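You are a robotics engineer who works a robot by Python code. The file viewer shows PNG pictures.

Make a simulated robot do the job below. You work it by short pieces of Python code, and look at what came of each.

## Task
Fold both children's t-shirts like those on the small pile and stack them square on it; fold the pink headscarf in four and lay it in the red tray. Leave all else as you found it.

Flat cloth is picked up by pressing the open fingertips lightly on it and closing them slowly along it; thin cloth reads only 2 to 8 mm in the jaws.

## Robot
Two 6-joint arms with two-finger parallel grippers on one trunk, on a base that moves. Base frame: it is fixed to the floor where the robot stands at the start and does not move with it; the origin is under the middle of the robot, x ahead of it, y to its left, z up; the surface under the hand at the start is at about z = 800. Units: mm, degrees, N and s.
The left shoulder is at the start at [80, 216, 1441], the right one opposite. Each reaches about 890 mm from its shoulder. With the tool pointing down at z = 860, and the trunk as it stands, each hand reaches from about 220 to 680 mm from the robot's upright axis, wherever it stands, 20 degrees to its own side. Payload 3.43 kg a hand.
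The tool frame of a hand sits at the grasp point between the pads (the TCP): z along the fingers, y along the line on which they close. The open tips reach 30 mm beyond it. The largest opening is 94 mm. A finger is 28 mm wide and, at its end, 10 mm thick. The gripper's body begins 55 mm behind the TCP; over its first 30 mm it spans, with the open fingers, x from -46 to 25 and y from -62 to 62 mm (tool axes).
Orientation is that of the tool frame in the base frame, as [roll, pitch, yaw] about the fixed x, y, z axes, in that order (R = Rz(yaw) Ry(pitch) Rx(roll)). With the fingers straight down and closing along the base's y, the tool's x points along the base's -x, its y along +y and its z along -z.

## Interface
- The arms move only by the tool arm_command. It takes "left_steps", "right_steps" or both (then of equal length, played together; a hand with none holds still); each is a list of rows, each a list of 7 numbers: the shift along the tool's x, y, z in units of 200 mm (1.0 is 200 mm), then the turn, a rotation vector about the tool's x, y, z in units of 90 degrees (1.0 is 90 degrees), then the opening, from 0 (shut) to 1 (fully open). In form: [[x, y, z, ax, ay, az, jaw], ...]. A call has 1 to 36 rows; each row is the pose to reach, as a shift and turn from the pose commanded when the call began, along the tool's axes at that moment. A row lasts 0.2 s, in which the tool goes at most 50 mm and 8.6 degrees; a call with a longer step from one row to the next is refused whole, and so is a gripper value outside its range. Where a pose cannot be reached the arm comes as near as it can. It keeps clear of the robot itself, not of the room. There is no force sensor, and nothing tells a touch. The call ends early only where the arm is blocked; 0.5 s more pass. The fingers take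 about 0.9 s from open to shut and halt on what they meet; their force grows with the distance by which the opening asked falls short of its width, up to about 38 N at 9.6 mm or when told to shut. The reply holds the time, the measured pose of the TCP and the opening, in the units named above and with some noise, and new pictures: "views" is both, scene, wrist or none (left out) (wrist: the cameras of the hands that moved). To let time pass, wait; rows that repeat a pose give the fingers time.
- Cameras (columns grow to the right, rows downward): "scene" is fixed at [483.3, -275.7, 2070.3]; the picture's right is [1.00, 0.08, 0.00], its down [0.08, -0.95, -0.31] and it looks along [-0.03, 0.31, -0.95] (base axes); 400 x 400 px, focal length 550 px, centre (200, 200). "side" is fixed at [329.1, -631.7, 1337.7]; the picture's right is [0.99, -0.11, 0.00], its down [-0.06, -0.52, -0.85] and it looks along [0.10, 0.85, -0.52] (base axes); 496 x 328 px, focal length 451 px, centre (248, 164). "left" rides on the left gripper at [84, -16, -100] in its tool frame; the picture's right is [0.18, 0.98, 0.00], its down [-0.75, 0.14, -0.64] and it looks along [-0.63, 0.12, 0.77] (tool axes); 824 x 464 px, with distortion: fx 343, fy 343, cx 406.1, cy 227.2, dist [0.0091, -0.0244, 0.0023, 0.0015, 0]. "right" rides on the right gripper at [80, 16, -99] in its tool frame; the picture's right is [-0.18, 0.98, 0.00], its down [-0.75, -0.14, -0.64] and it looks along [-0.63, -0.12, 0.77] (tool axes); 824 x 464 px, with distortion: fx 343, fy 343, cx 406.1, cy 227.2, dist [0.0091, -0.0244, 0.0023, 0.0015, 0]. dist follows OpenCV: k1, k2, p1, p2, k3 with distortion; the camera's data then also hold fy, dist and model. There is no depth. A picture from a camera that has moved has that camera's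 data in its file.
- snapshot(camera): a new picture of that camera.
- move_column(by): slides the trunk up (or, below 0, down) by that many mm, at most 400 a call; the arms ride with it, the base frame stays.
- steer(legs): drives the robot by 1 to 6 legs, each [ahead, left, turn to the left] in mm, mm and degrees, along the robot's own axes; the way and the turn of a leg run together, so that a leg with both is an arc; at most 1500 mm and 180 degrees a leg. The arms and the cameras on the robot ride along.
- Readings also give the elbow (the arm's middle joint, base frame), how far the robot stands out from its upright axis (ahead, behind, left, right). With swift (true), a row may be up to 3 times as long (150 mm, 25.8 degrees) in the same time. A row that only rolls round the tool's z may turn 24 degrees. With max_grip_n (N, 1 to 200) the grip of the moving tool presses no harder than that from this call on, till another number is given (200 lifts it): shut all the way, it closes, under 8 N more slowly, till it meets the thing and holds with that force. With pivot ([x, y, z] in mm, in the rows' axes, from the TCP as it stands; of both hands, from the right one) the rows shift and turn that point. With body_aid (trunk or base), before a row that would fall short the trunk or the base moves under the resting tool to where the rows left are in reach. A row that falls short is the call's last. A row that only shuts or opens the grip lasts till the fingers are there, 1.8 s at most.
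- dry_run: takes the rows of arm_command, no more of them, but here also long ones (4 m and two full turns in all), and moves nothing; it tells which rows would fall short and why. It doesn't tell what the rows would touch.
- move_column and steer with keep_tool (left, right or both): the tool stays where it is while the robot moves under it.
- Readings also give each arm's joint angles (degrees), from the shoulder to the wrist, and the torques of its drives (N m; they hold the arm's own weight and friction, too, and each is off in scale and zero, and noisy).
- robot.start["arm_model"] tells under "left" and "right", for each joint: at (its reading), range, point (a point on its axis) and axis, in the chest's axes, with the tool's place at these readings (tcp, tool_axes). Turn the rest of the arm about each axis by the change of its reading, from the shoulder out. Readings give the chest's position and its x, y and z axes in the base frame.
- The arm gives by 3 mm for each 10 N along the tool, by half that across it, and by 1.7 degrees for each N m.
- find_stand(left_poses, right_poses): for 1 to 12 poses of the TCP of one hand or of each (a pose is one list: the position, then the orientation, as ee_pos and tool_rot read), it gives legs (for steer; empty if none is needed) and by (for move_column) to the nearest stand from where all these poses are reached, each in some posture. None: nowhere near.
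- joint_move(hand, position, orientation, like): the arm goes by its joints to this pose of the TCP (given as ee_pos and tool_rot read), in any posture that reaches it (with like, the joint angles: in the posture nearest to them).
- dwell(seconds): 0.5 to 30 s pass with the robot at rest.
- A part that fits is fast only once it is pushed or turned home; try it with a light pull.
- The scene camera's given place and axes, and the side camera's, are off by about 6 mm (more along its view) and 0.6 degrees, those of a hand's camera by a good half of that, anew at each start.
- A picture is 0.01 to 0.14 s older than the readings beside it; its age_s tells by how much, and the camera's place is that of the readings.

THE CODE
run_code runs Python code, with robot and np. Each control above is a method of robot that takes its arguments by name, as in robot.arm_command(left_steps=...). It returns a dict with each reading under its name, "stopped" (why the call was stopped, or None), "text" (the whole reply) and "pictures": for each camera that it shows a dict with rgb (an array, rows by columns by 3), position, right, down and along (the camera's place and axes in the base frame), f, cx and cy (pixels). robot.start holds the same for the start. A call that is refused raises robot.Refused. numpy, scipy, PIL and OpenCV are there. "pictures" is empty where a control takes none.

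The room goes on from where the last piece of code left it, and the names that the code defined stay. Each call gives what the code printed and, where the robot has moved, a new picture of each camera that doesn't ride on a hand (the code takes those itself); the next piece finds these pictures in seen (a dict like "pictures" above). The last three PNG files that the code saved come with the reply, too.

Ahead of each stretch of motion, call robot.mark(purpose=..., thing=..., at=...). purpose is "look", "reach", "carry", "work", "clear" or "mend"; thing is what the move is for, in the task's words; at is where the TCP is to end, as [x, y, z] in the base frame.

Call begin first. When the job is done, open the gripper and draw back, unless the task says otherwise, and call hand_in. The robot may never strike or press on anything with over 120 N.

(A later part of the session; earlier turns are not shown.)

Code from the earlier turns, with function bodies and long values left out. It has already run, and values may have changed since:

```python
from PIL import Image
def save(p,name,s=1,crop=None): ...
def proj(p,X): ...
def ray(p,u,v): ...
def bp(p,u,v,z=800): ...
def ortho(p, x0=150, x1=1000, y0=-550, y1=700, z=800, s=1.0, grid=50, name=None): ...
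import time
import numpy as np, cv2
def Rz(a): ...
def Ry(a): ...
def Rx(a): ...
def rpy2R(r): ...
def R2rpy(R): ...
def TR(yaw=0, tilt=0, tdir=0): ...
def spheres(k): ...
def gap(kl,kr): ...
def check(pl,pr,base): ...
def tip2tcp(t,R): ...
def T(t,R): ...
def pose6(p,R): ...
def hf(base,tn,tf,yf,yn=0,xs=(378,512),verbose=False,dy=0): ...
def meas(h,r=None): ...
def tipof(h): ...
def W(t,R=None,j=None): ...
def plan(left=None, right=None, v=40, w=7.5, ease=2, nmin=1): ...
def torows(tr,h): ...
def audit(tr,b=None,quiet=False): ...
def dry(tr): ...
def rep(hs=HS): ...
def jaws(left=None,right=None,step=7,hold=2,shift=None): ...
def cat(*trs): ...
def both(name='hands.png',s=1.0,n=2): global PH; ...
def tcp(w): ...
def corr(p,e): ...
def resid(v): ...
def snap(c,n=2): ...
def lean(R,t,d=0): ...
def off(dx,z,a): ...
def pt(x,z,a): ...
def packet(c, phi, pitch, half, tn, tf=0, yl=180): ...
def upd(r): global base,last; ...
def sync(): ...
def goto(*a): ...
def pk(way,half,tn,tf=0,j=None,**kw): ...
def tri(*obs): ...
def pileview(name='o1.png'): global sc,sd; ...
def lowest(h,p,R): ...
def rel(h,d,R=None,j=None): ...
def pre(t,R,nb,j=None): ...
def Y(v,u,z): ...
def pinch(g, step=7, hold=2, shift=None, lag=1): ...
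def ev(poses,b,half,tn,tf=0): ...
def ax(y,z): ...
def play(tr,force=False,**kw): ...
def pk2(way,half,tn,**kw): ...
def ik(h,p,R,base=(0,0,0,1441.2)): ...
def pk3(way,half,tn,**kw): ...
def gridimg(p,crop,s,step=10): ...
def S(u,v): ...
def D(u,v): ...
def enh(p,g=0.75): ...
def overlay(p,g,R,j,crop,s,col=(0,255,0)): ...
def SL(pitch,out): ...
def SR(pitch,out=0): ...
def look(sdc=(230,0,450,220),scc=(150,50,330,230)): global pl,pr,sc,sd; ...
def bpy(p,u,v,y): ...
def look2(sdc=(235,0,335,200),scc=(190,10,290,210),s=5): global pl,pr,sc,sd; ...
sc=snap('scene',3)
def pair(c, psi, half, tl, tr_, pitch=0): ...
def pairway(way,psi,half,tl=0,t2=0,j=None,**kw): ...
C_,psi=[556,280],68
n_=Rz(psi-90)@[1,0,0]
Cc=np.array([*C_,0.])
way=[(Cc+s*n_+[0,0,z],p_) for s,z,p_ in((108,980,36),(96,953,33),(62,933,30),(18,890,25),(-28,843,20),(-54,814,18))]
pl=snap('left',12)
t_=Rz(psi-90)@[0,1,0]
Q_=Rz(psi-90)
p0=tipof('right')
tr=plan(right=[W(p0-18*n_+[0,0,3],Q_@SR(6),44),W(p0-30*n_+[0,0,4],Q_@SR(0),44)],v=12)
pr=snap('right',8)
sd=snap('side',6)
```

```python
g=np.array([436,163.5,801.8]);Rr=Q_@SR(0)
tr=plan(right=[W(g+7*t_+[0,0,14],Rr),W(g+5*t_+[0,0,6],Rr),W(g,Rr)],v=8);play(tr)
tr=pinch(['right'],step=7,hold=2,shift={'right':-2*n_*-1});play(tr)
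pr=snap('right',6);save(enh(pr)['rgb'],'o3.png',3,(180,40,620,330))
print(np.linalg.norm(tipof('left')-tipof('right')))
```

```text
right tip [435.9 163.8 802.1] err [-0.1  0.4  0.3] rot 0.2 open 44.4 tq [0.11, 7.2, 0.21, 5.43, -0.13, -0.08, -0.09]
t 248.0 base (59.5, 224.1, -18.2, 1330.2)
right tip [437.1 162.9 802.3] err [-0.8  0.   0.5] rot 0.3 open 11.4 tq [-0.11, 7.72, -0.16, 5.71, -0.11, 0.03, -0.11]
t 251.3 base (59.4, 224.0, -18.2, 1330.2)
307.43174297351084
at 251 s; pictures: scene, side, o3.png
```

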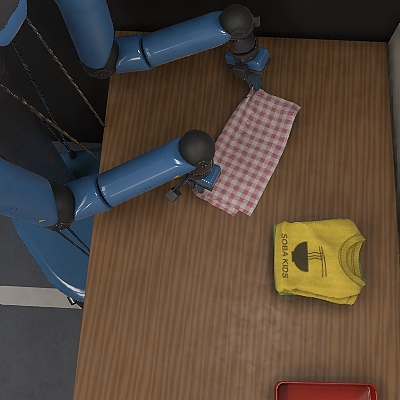

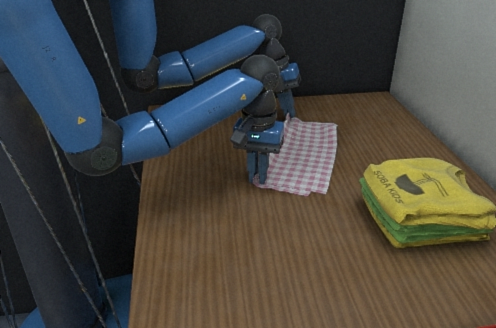

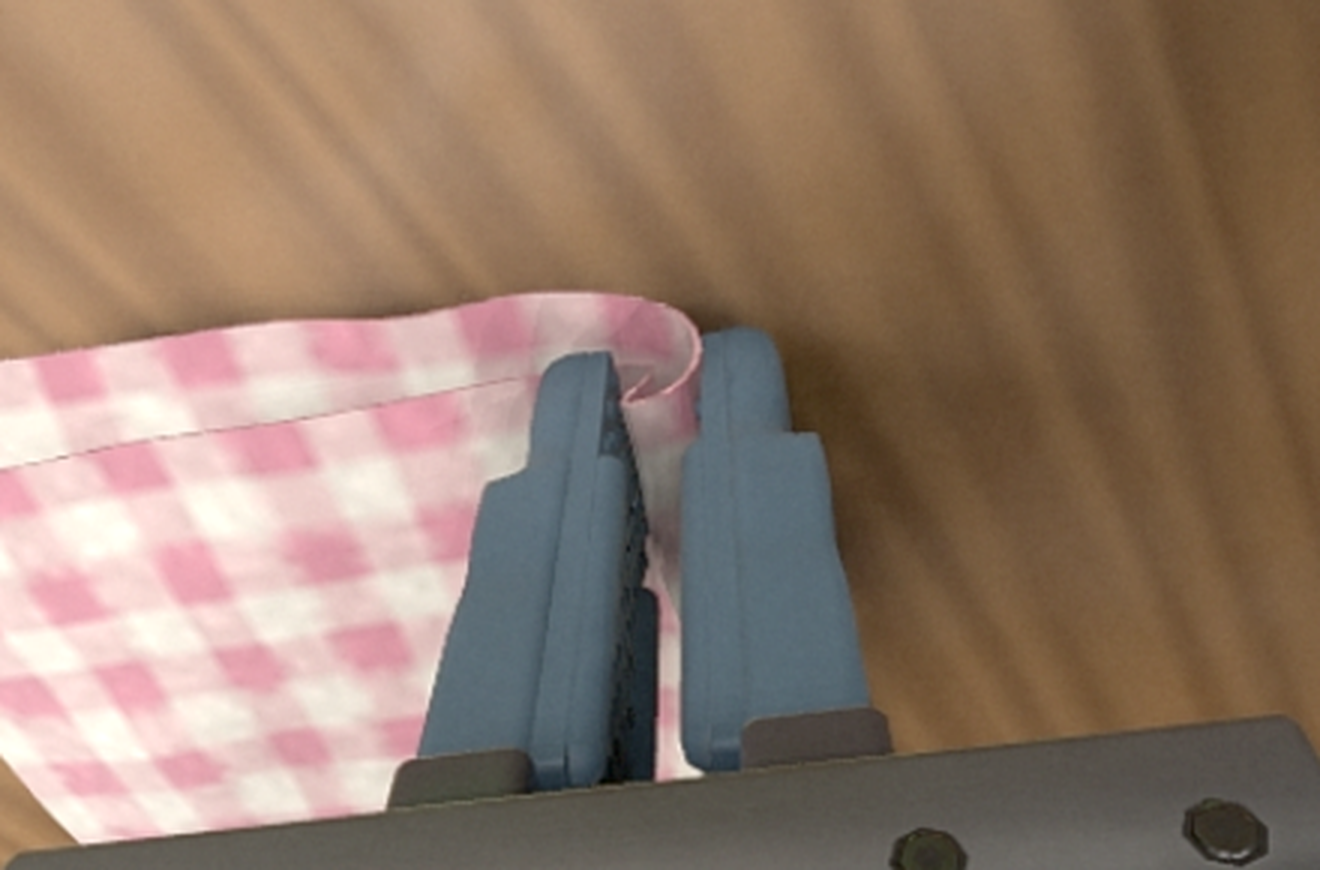

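```python
C_,psi=[556,290],68;Cc=np.array([*C_,0.])
robot.mark(purpose='mend',thing='pink headscarf',at=[650,252,1000])
way=[(Cc+s*n_+[0,-6*k,z],p_) for s,z,p_,k in((-30,850,14,1),(40,915,22,0.5),(122,976,30,0))]
tr=pairway(way,psi,152,v=30);audit(tr)
print([round(float(np.linalg.norm((a[0]+18*a[1][:,2])-(b[0]+18*b[1][:,2])))) for a,b in zip(tr['left'],tr['right'])])
play(tr)
sd=snap('side',2);sc=snap('scene',2);pl=snap('left',2);pr=snap('right',2)
a=gridimg(enh(sd),(290,55,400,195),7,10);b=gridimg(enh(sc),(230,50,350,230),5.45,10)
n=min(len(a),len(b));Image.fromarray(np.hstack([a[:n],b[:n]])).save('o1.png')
Image.fromarray(np.hstack([gridimg(enh(pl,0.5),(210,20,470,290),3.3,20),gridimg(enh(pr),(350,0,610,270),3.3,20)])).save('o2.png')
```

```text
rows 11 margins L,R,gap [  8.   8. 175.] at [4 0 2]
[307, 306, 304, 304, 304, 304, 304, 304, 304, 304, 304]
left tip [725.9 385.9 975.3] err [-0.1  0.7 -0.7] rot 0.2 open 1.8 tq [-0.15, 14.55, -0.61, 6.48, 0.12, 0.75, -0.13]
right tip [612.2 102.9 976. ] err [ 0.  -0.5  0. ] rot 0.2 open 11.4 tq [-0.57, 11.24, -0.15, 5.59, -0.32, 0.76, -0.04]
t 254.0 base (59.7, 223.8, -18.2, 1330.2)
at 254 s; pictures: scene, side, o1.png, o2.png
```

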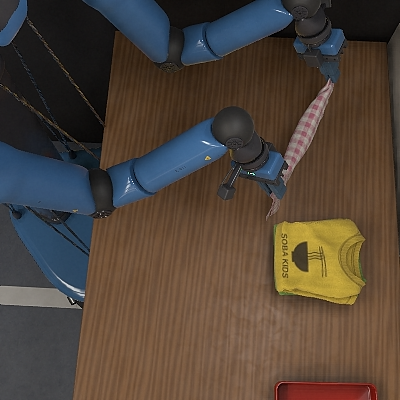

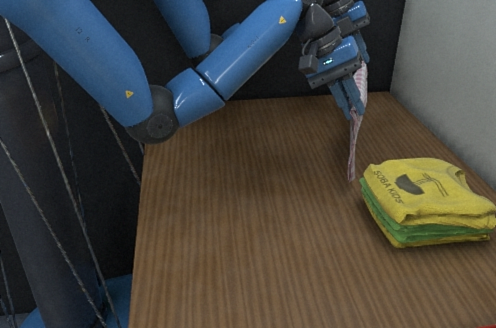

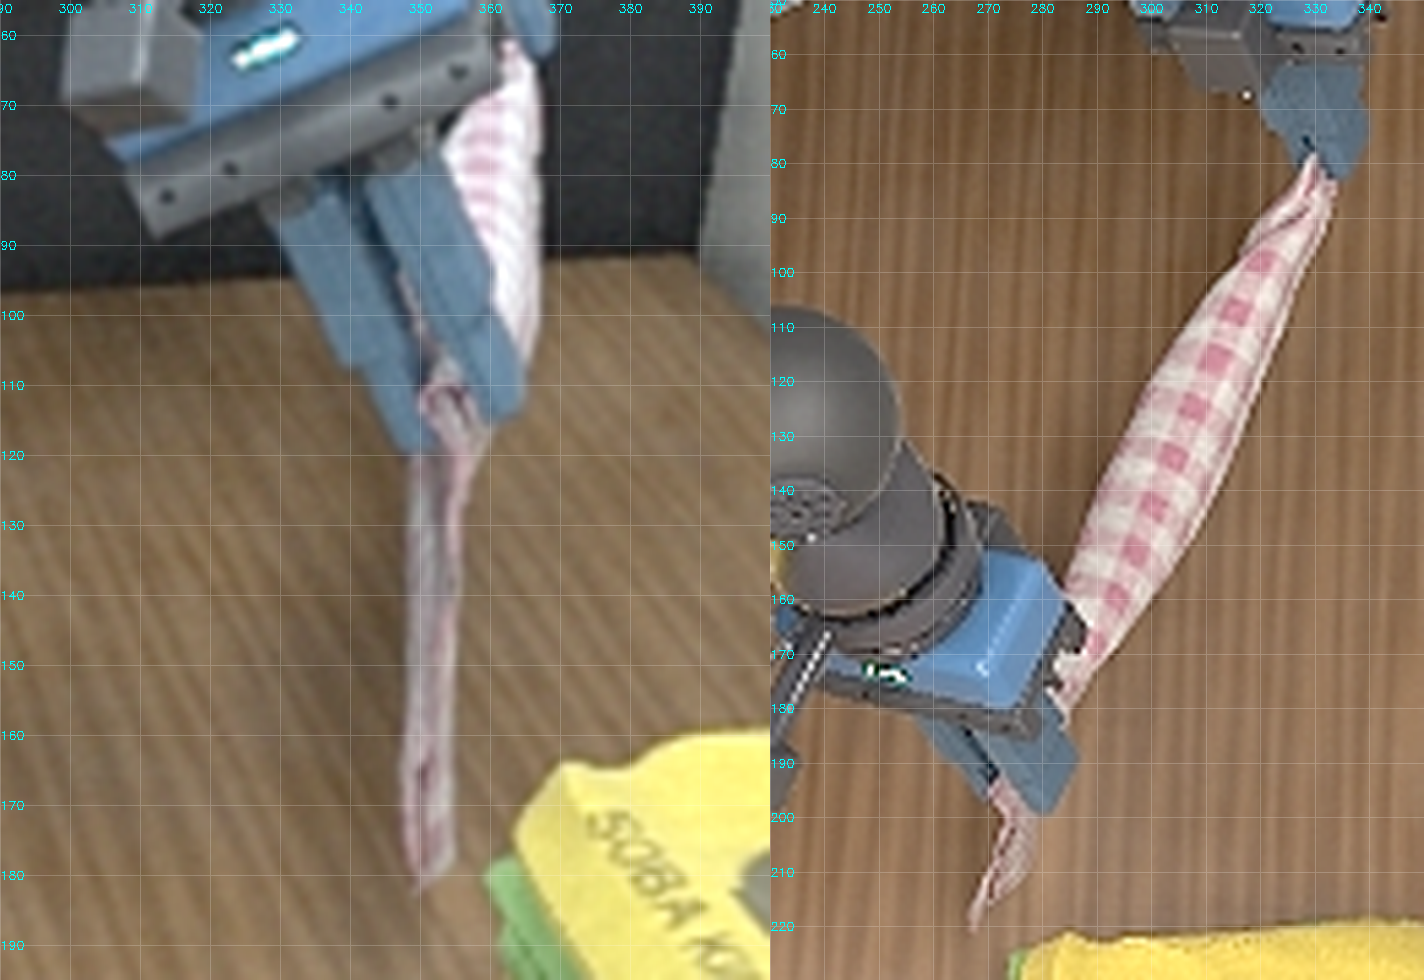

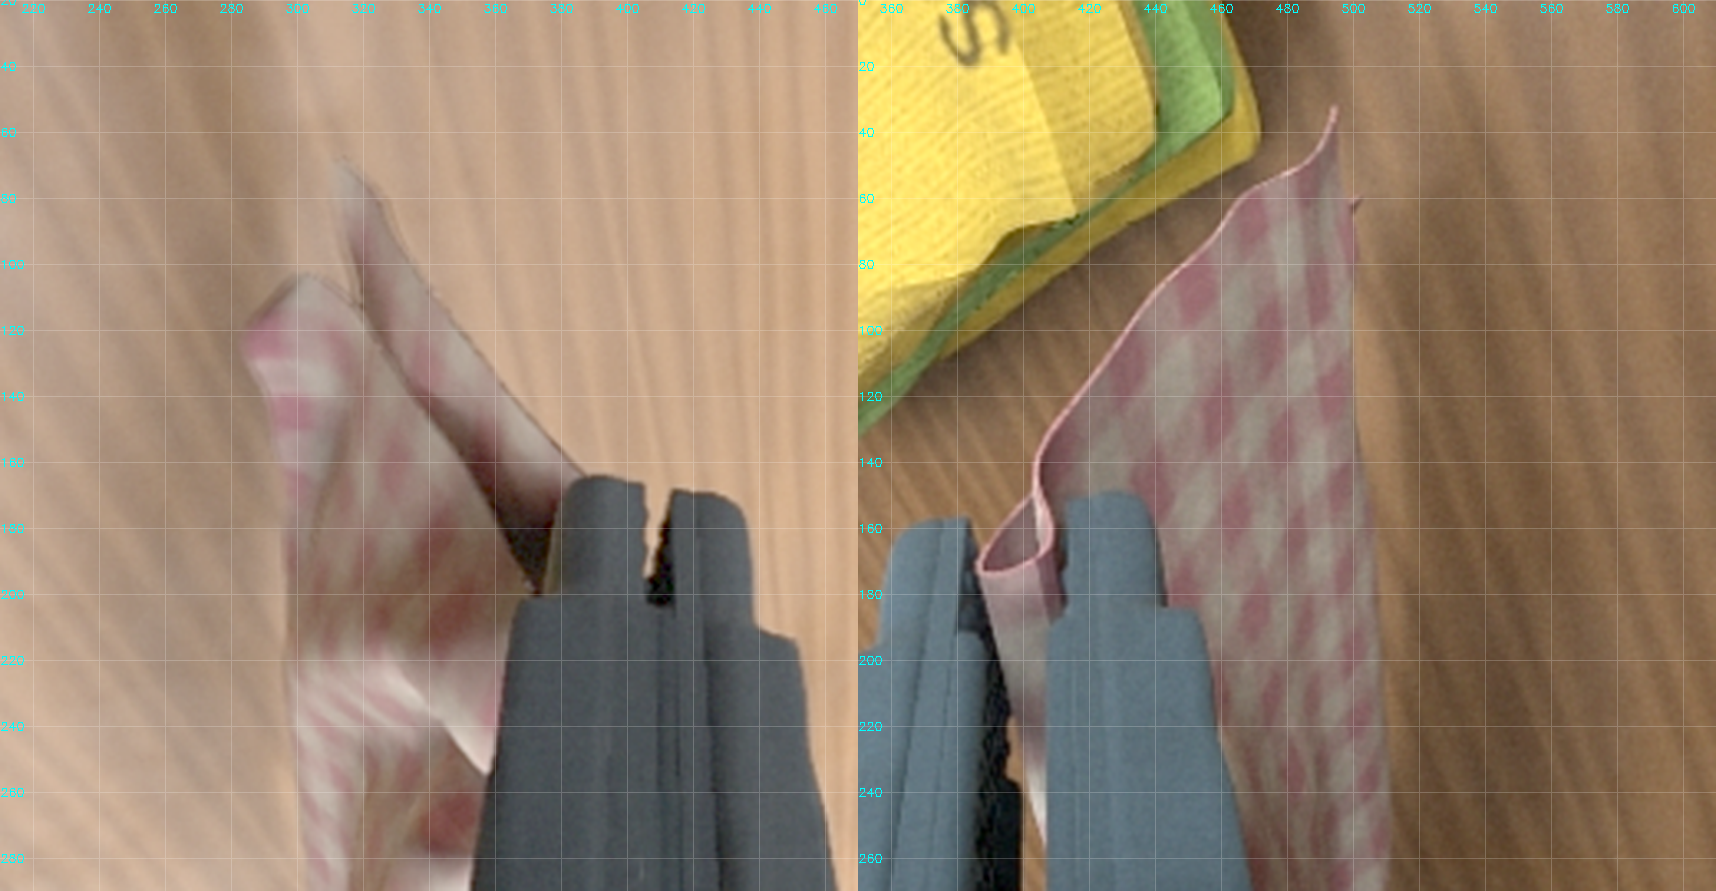

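```python
time.sleep(2)
sd=snap('side',1);sc=snap('scene',1);pl=snap('left',1);pr=snap('right',1)
a=gridimg(enh(sd),(330,100,380,195),10,5);b=gridimg(enh(sc),(255,185,295,230),21.1,5)
n=min(len(a),len(b));Image.fromarray(np.hstack([a[:n],b[:n]])).save('o1.png')
Image.fromarray(np.hstack([gridimg(enh(pl,1.3),(260,40,420,230),5,10),gridimg(enh(pr),(380,10,540,200),5,10)])).save('o2.png')
```

```text
at 255 s; pictures: o1.png, o2.png
```

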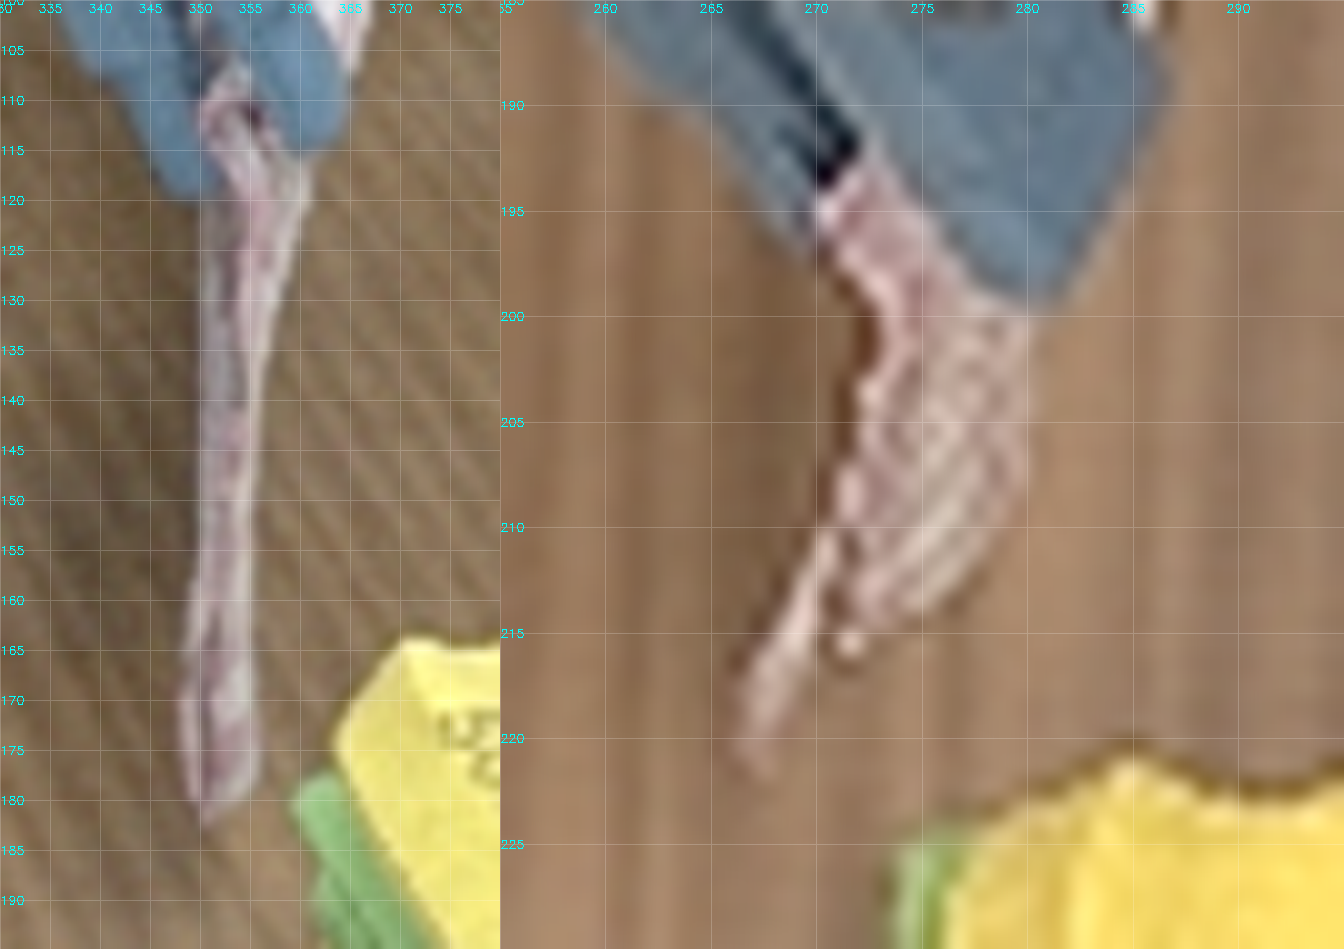

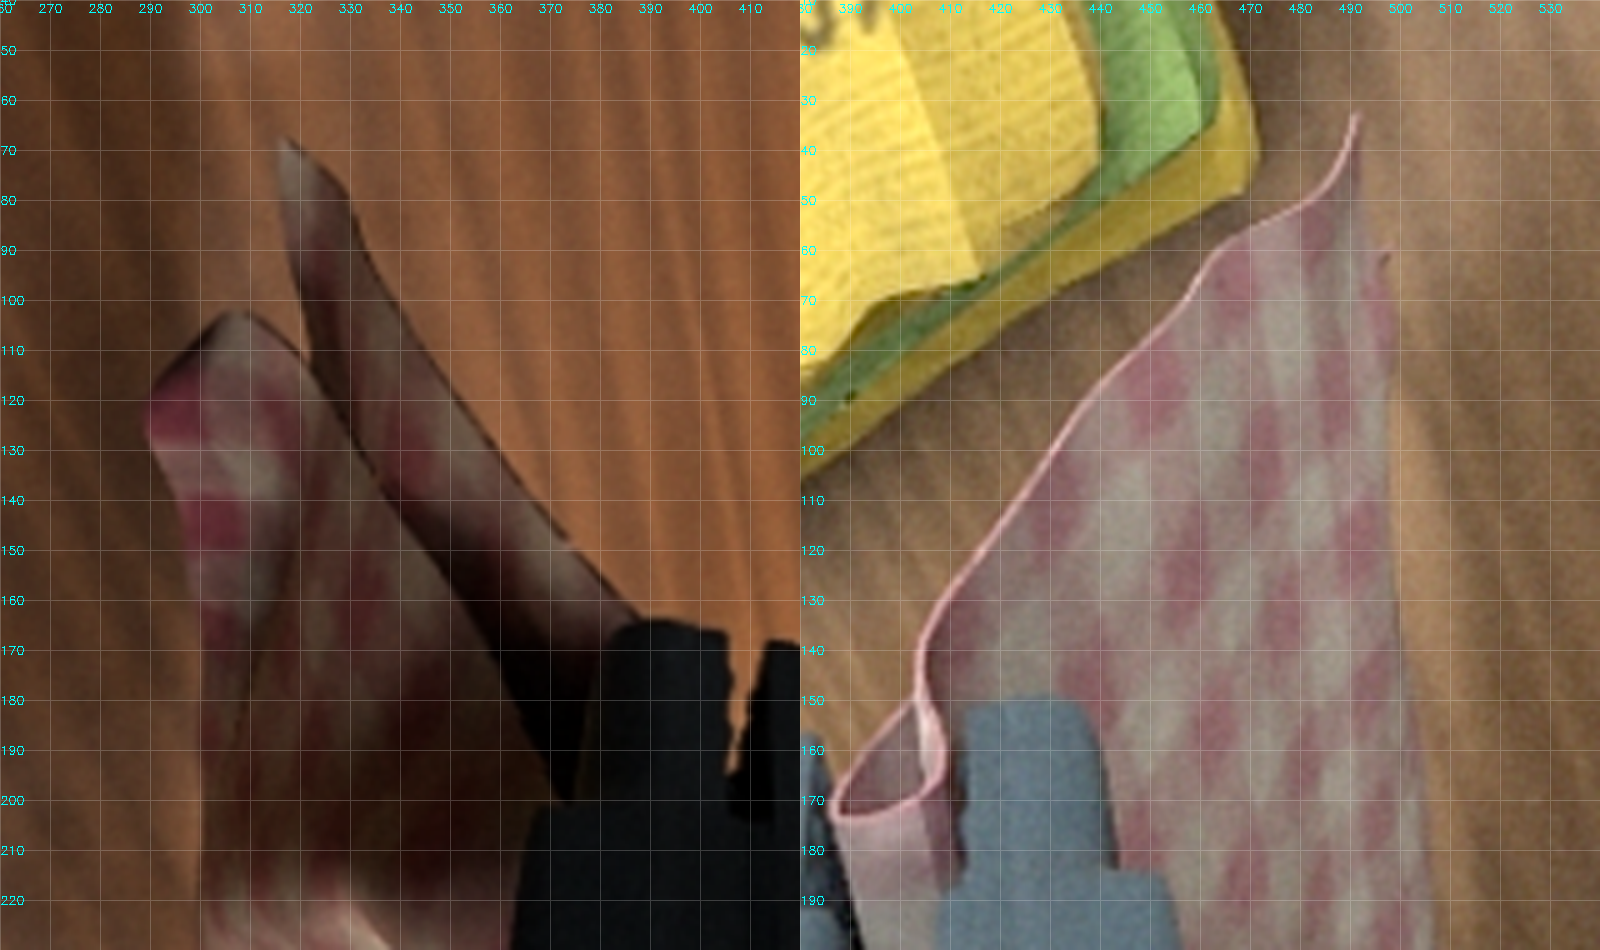

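```python
def nt(p): d=np.array(p)-Cc; return np.round([d@n_,d@t_,p[2]])
A_=tri((pr,491,33),(sd,350,182),(sc,267.5,221.5));C2=tri((pr,498,61),(sd,355.5,179),(sc,271.5,215.5))
print('A',nt(A_[0]),A_[1],'C',nt(C2[0]),C2[1])
for z in (803,815,830,845):
    q=[bp(pl,295,122,z),bp(pl,303,144,z),bp(pl,304,168,z)]
    print(z,np.round(np.linalg.norm(np.diff(q,axis=0),axis=1),1),'Btip',nt(bp(pl,303,103,z)),nt(bp(pl,289,124,z)),'D',nt(bp(pl,317,68,z)))
print(nt(tipof('left')),nt(tipof('right')))
pl8=snap('left',8);save(enh(pl8,1.0)['rgb'],'o1.png',5,(230,40,450,310))
```

```text
A [ 129. -178.  839.] [2.7, 0.4, 0.4] C [ 133. -157.  832.] [5.6, 3.1, 1.1]
803 [21.9 24.7] Btip [131. 123. 803.] [120. 105. 803.] D [142. 151. 803.]
815 [21.  23.7] Btip [127. 128. 815.] [116. 111. 815.] D [138. 155. 815.]
830 [19.8 22.3] Btip [123. 134. 830.] [112. 119. 830.] D [133. 159. 830.]
845 [18.6 21. ] Btip [118. 141. 845.] [108. 126. 845.] D [128. 164. 845.]
[122. 152. 976.] [ 122. -152.  976.]
at 255 s; pictures: o1.png
```

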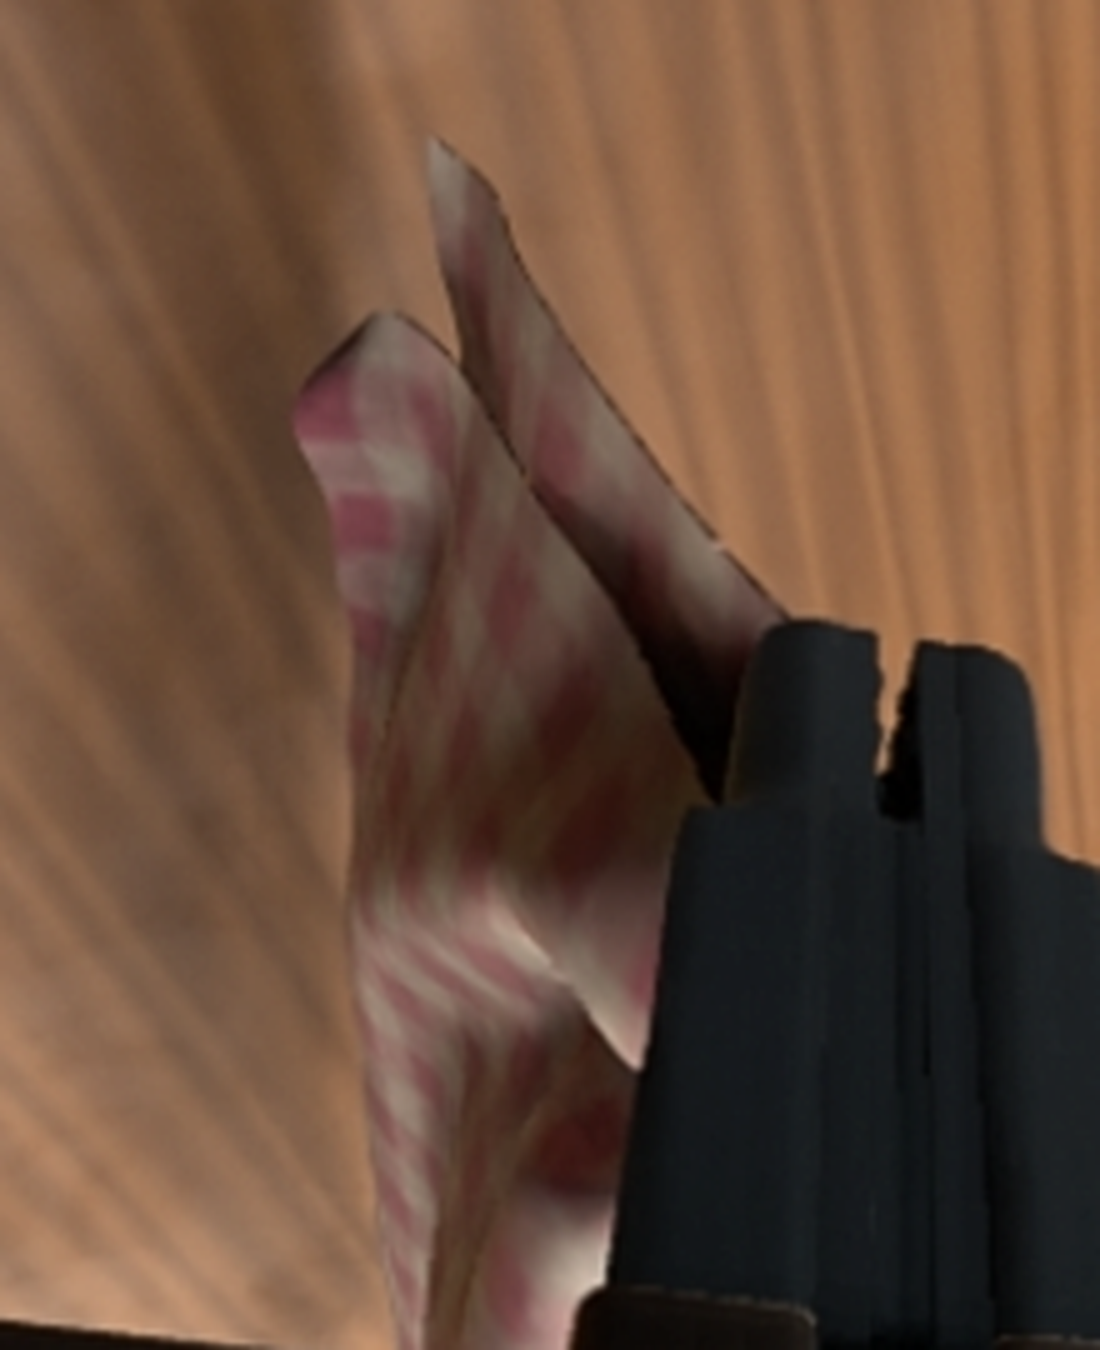

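```python
for s0 in (-70,-55,-40):
    way=[(Cc+(s0+s)*n_+[0,0,z],p_) for s,z,p_ in((5,972,26),(10,950,22),(45,928,16),(90,885,10),(128,842,4),(150,814,0))]
    tr=pairway(way,psi,152,v=26);audit(tr);dry(tr)
    print(np.round(check(T(Cc+(s0+170)*n_+146*t_+[0,0,802],Q_@SL(0,0)),tr['right'][-1][:2],base)))
```

```text
rows 18 margins L,R,gap [ -2.  -4. 133.] at [9 8 7]
left hand would fall short: row 9, 10, 11 (row 9: joint 5 at its end (1 is at the shoulder); short by 18.0 mm and 5.0 degrees; another posture of the arm reaches the last pose; with body_aid the robot looks for a place from which the rows are in reach)
right hand would fall short: row 8, 9, 10, 11 (row 8: joint 5 at its end (1 is at the shoulder); short by 27.0 mm and 2.0 degrees; another posture of the arm reaches the last pose; with body_aid the robot looks for a place from which the rows are in reach)
[ 14.  14. 185.]
rows 18 margins L,R,gap [ -2.  -4. 145.] at [7 7 7]
left hand would fall short: row 8, 9, 10 (row 8: joint 5 at its end (1 is at the shoulder); short by 8.0 mm and 1.0 degrees; another posture of the arm reaches the last pose; with body_aid the robot looks for a place from which the rows are in reach)
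right hand would fall short: row 8, 9, 10 (row 8: joint 5 at its end (1 is at the shoulder); short by 21.0 mm and 3.0 degrees; another posture of the arm reaches the last pose; with body_aid the robot looks for a place from which the rows are in reach)
[ 16.  16. 187.]
rows 17 margins L,R,gap [ -1.  -2. 152.] at [8 6 6]
right hand would fall short: row 7, 8, 9 (row 7: joint 5 at its end (1 is at the shoulder); short by 10.0 mm and 1.0 degrees; another posture of the arm reaches the last pose; with body_aid the robot looks for a place from which the rows are in reach)
[ 17.  17. 190.]
at 255 s; pictures: scene, side
```

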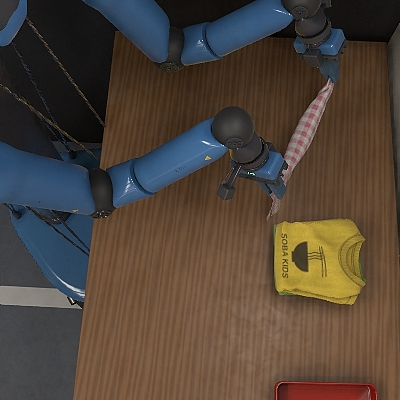

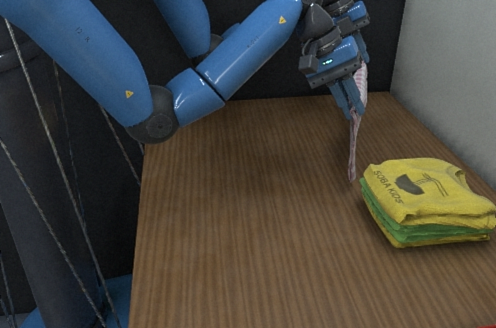

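```python
s0=-48
way=[(Cc+10*t_+(s0+s)*n_+[0,0,z],p_) for s,z,p_ in((5,972,34),(10,950,30),(45,928,24),(90,885,14),(128,842,5),(150,816,0))]
tr=pairway(way,psi,152,v=26);audit(tr)
robot.mark(purpose='mend',thing='pink headscarf',at=[654,261,846])
play(tr)
look2((220,80,380,220),(170,60,330,230),6)
b=ortho(sc,420,760,80,490,z=804,s=2.4,grid=20,name='o3.png')
```

```text
rows 18 margins L,R,gap [  6.   1. 126.] at [10  7  7]
Traceback (most recent call last):
  File "code132", line 5, in <module>
    play(tr)
    ~~~~^^^^
  File "code59", line 8, in play
    if 'every row is in reach' not in d and not force: raise RuntimeError('dry run: '+d)
                                                       ^^^^^^^^^^^^^^^^^^^^^^^^^^^^^^^^^
RuntimeError: dry run: right hand would fall short: row 8 (row 8: the arm would meet the robot's body; short by 6.0 mm and 0.0 degrees; another posture of the arm reaches the last pose; with body_aid the robot looks for a place from which the rows are in reach)
at 255 s; pictures: scene, side
```

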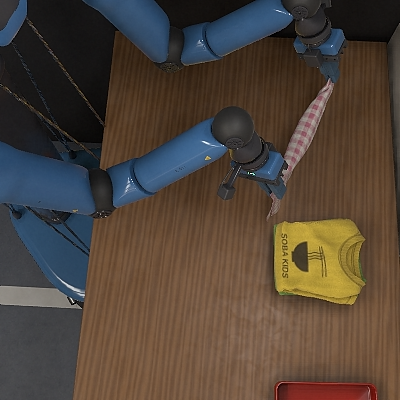

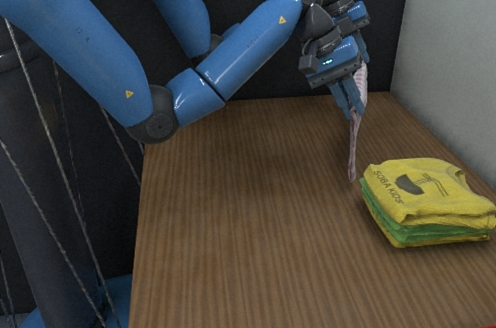

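```python
s0=-33
way=[(Cc+12*t_+(s0+s)*n_+[0,0,z],p_) for s,z,p_ in((5,970,32),(10,949,28),(45,928,22),(90,885,14),(126,842,5),(146,816,2))]
tr=pairway(way,psi,152,v=26);audit(tr);print(lowest('right',*tr['right'][-1][:2]))
robot.mark(purpose='mend',thing='pink headscarf',at=[664,259,846])
play(tr)
look2((220,80,380,220),(170,60,330,230),6)
b=ortho(sc,420,760,80,490,z=804,s=2.4,grid=20,name='o3.png')
```

```text
rows 17 margins L,R,gap [  5.   3. 139.] at [8 6 6]
(array([604., 135., 816.]), array([565., 185., 899.]), array([546.,  76., 928.]))
left tip [722.1 399.4 814.5] err [-0.1 -0.4 -1.5] rot 0.2 open 1.8 tq [-0.32, 16.8, -0.64, 7.06, -0.03, 0.16, -0.05]
right tip [607.4 117.6 815.4] err [-0.9 -0.3 -0.6] rot 0.2 open 11.1 tq [-0.02, 13.15, 0.04, 6.05, -0.15, 0.1, -0.06]
t 259.2 base (59.8, 223.8, -18.2, 1330.2)
at 259 s; pictures: scene, side, o1.png, o2.png, o3.png
```

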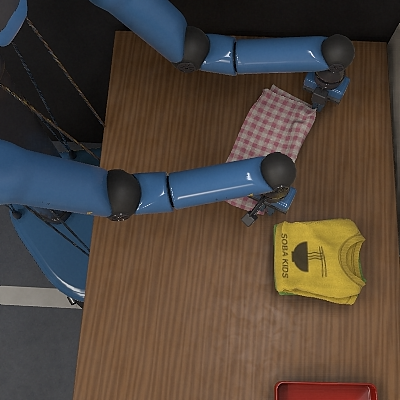

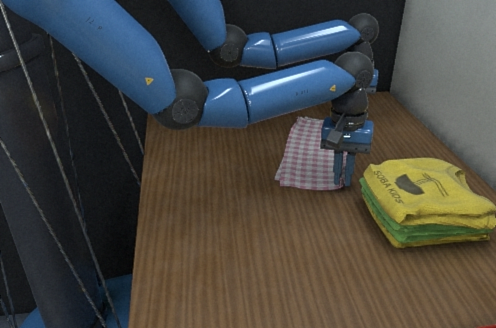

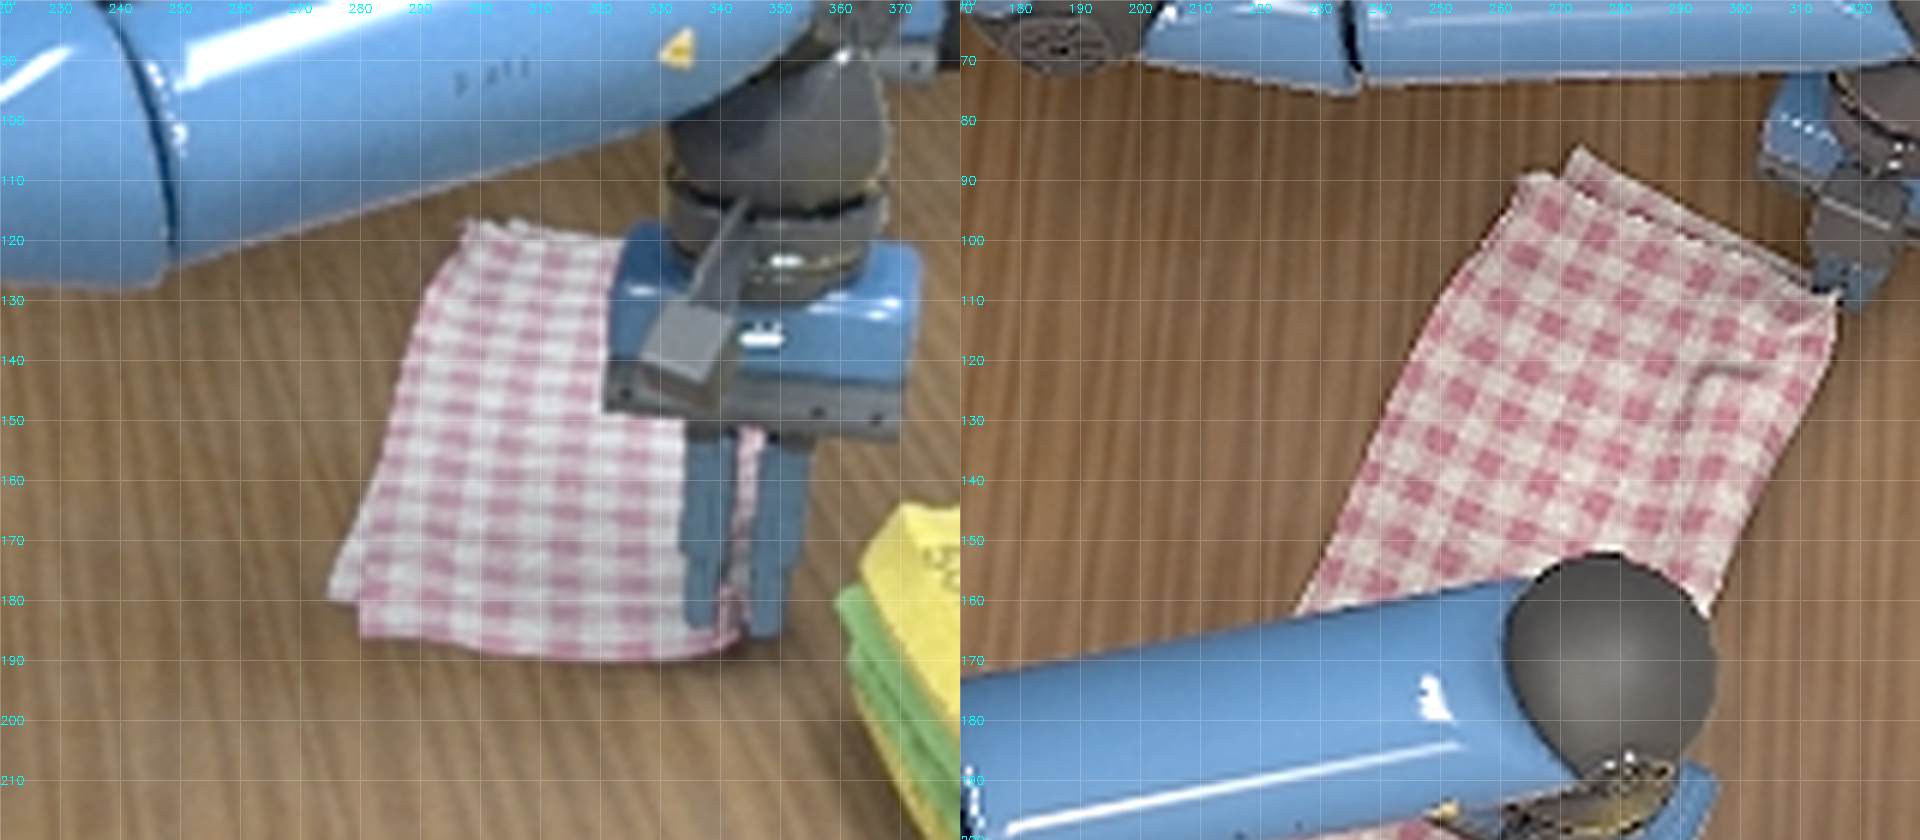

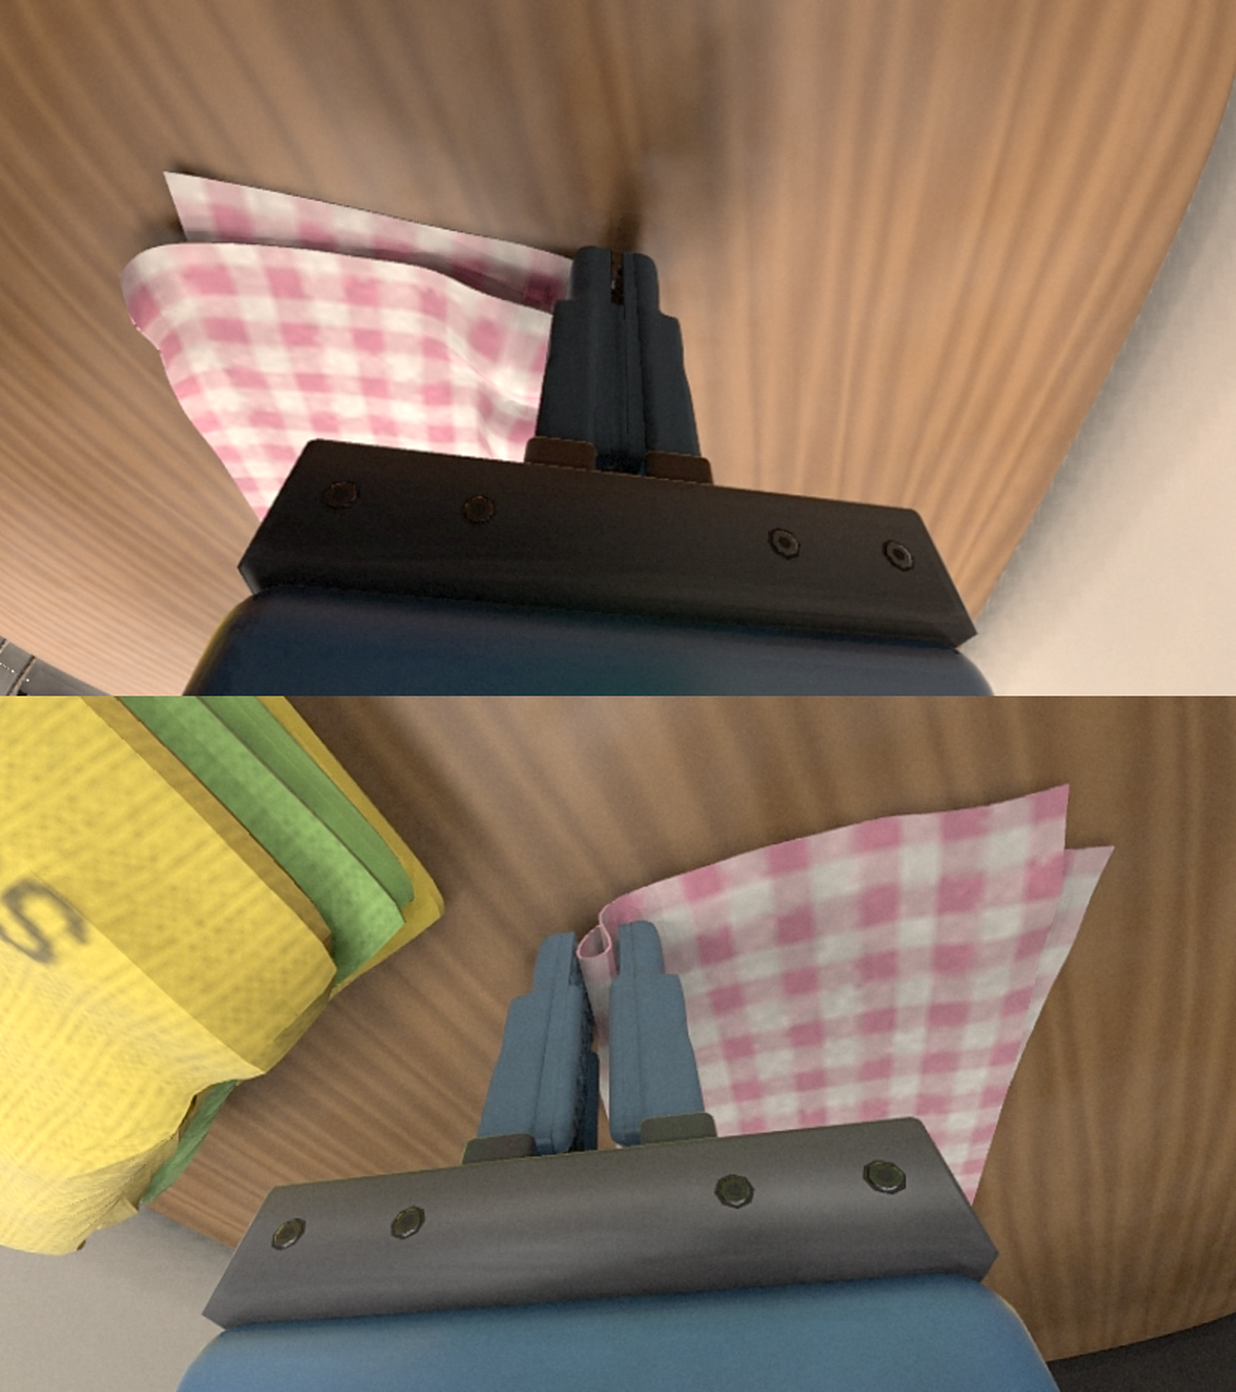

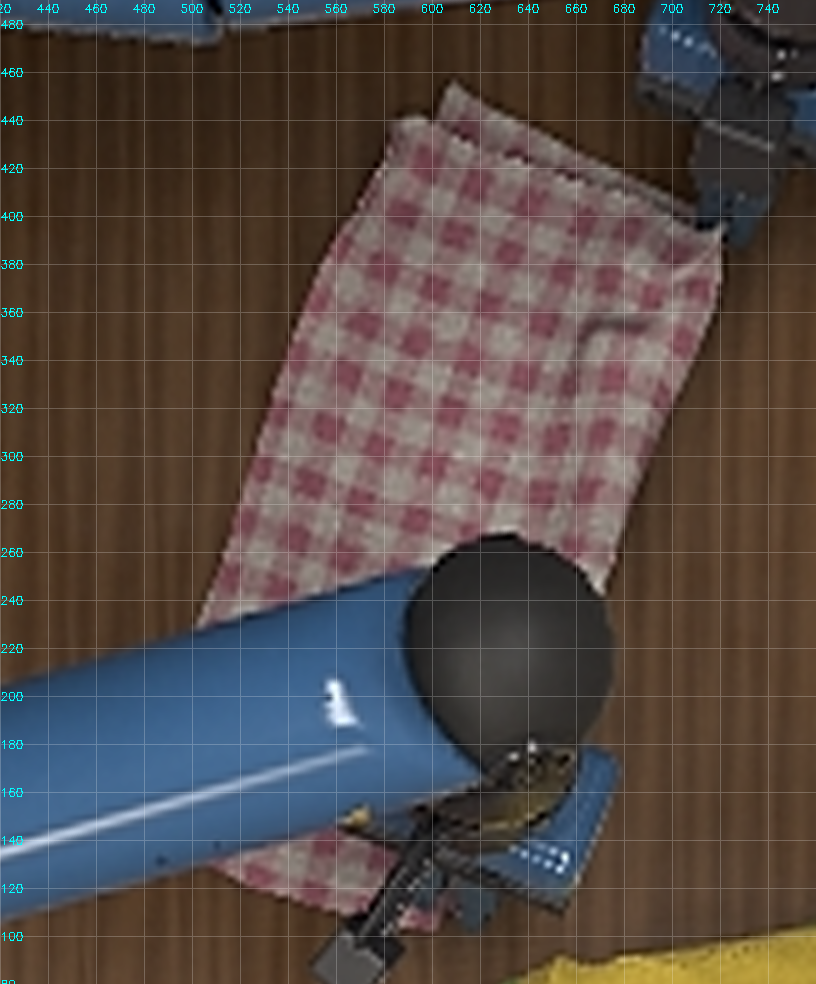

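```python
robot.mark(purpose='mend',thing='pink headscarf',at=[735,378,848])
p0=tipof('left')
tr=plan(left=[W(p0+3*n_+[0,0,4],Q_@SL(0,0),30)],nmin=3);play(tr)
tr=plan(left=[W(p0+20*n_-4*t_+[0,0,5],Q_@SL(0,0),44),W(p0+28*n_-10*t_+[0,0,8],Q_@SL(0,0),44)],v=12);audit(tr);play(tr)
pl=snap('left',10);sd=snap('side',6);sc=snap('scene',6)
Image.fromarray(gridimg(enh(pl,0.9),(40,80,520,330),3.6,20)).save('o1.png')
b=ortho(enh(pl),560,780,300,480,z=805,s=6,grid=20,name='o3.png')
```

```text
left tip [724.9 399.  819.2] err [-0.1  0.4 -0.8] rot 0.1 open 29.7 tq [-0.39, 17.21, -0.61, 6.4, -0.08, 0.01, -0.03]
t 260.1 base (59.7, 223.9, -18.2, 1330.2)
rows 5 margins L,R,gap [ 14.  19. 183.] at [0 0 4]
left tip [744.3 380.8 823.2] err [-0.1  0.7 -0.8] rot 0.2 open 43.8 tq [-0.11, 18.28, -0.59, 6.79, 0.03, 0.0, -0.08]
t 261.4 base (59.7, 223.9, -18.2, 1330.2)
at 262 s; pictures: scene, side, o1.png, o3.png
```

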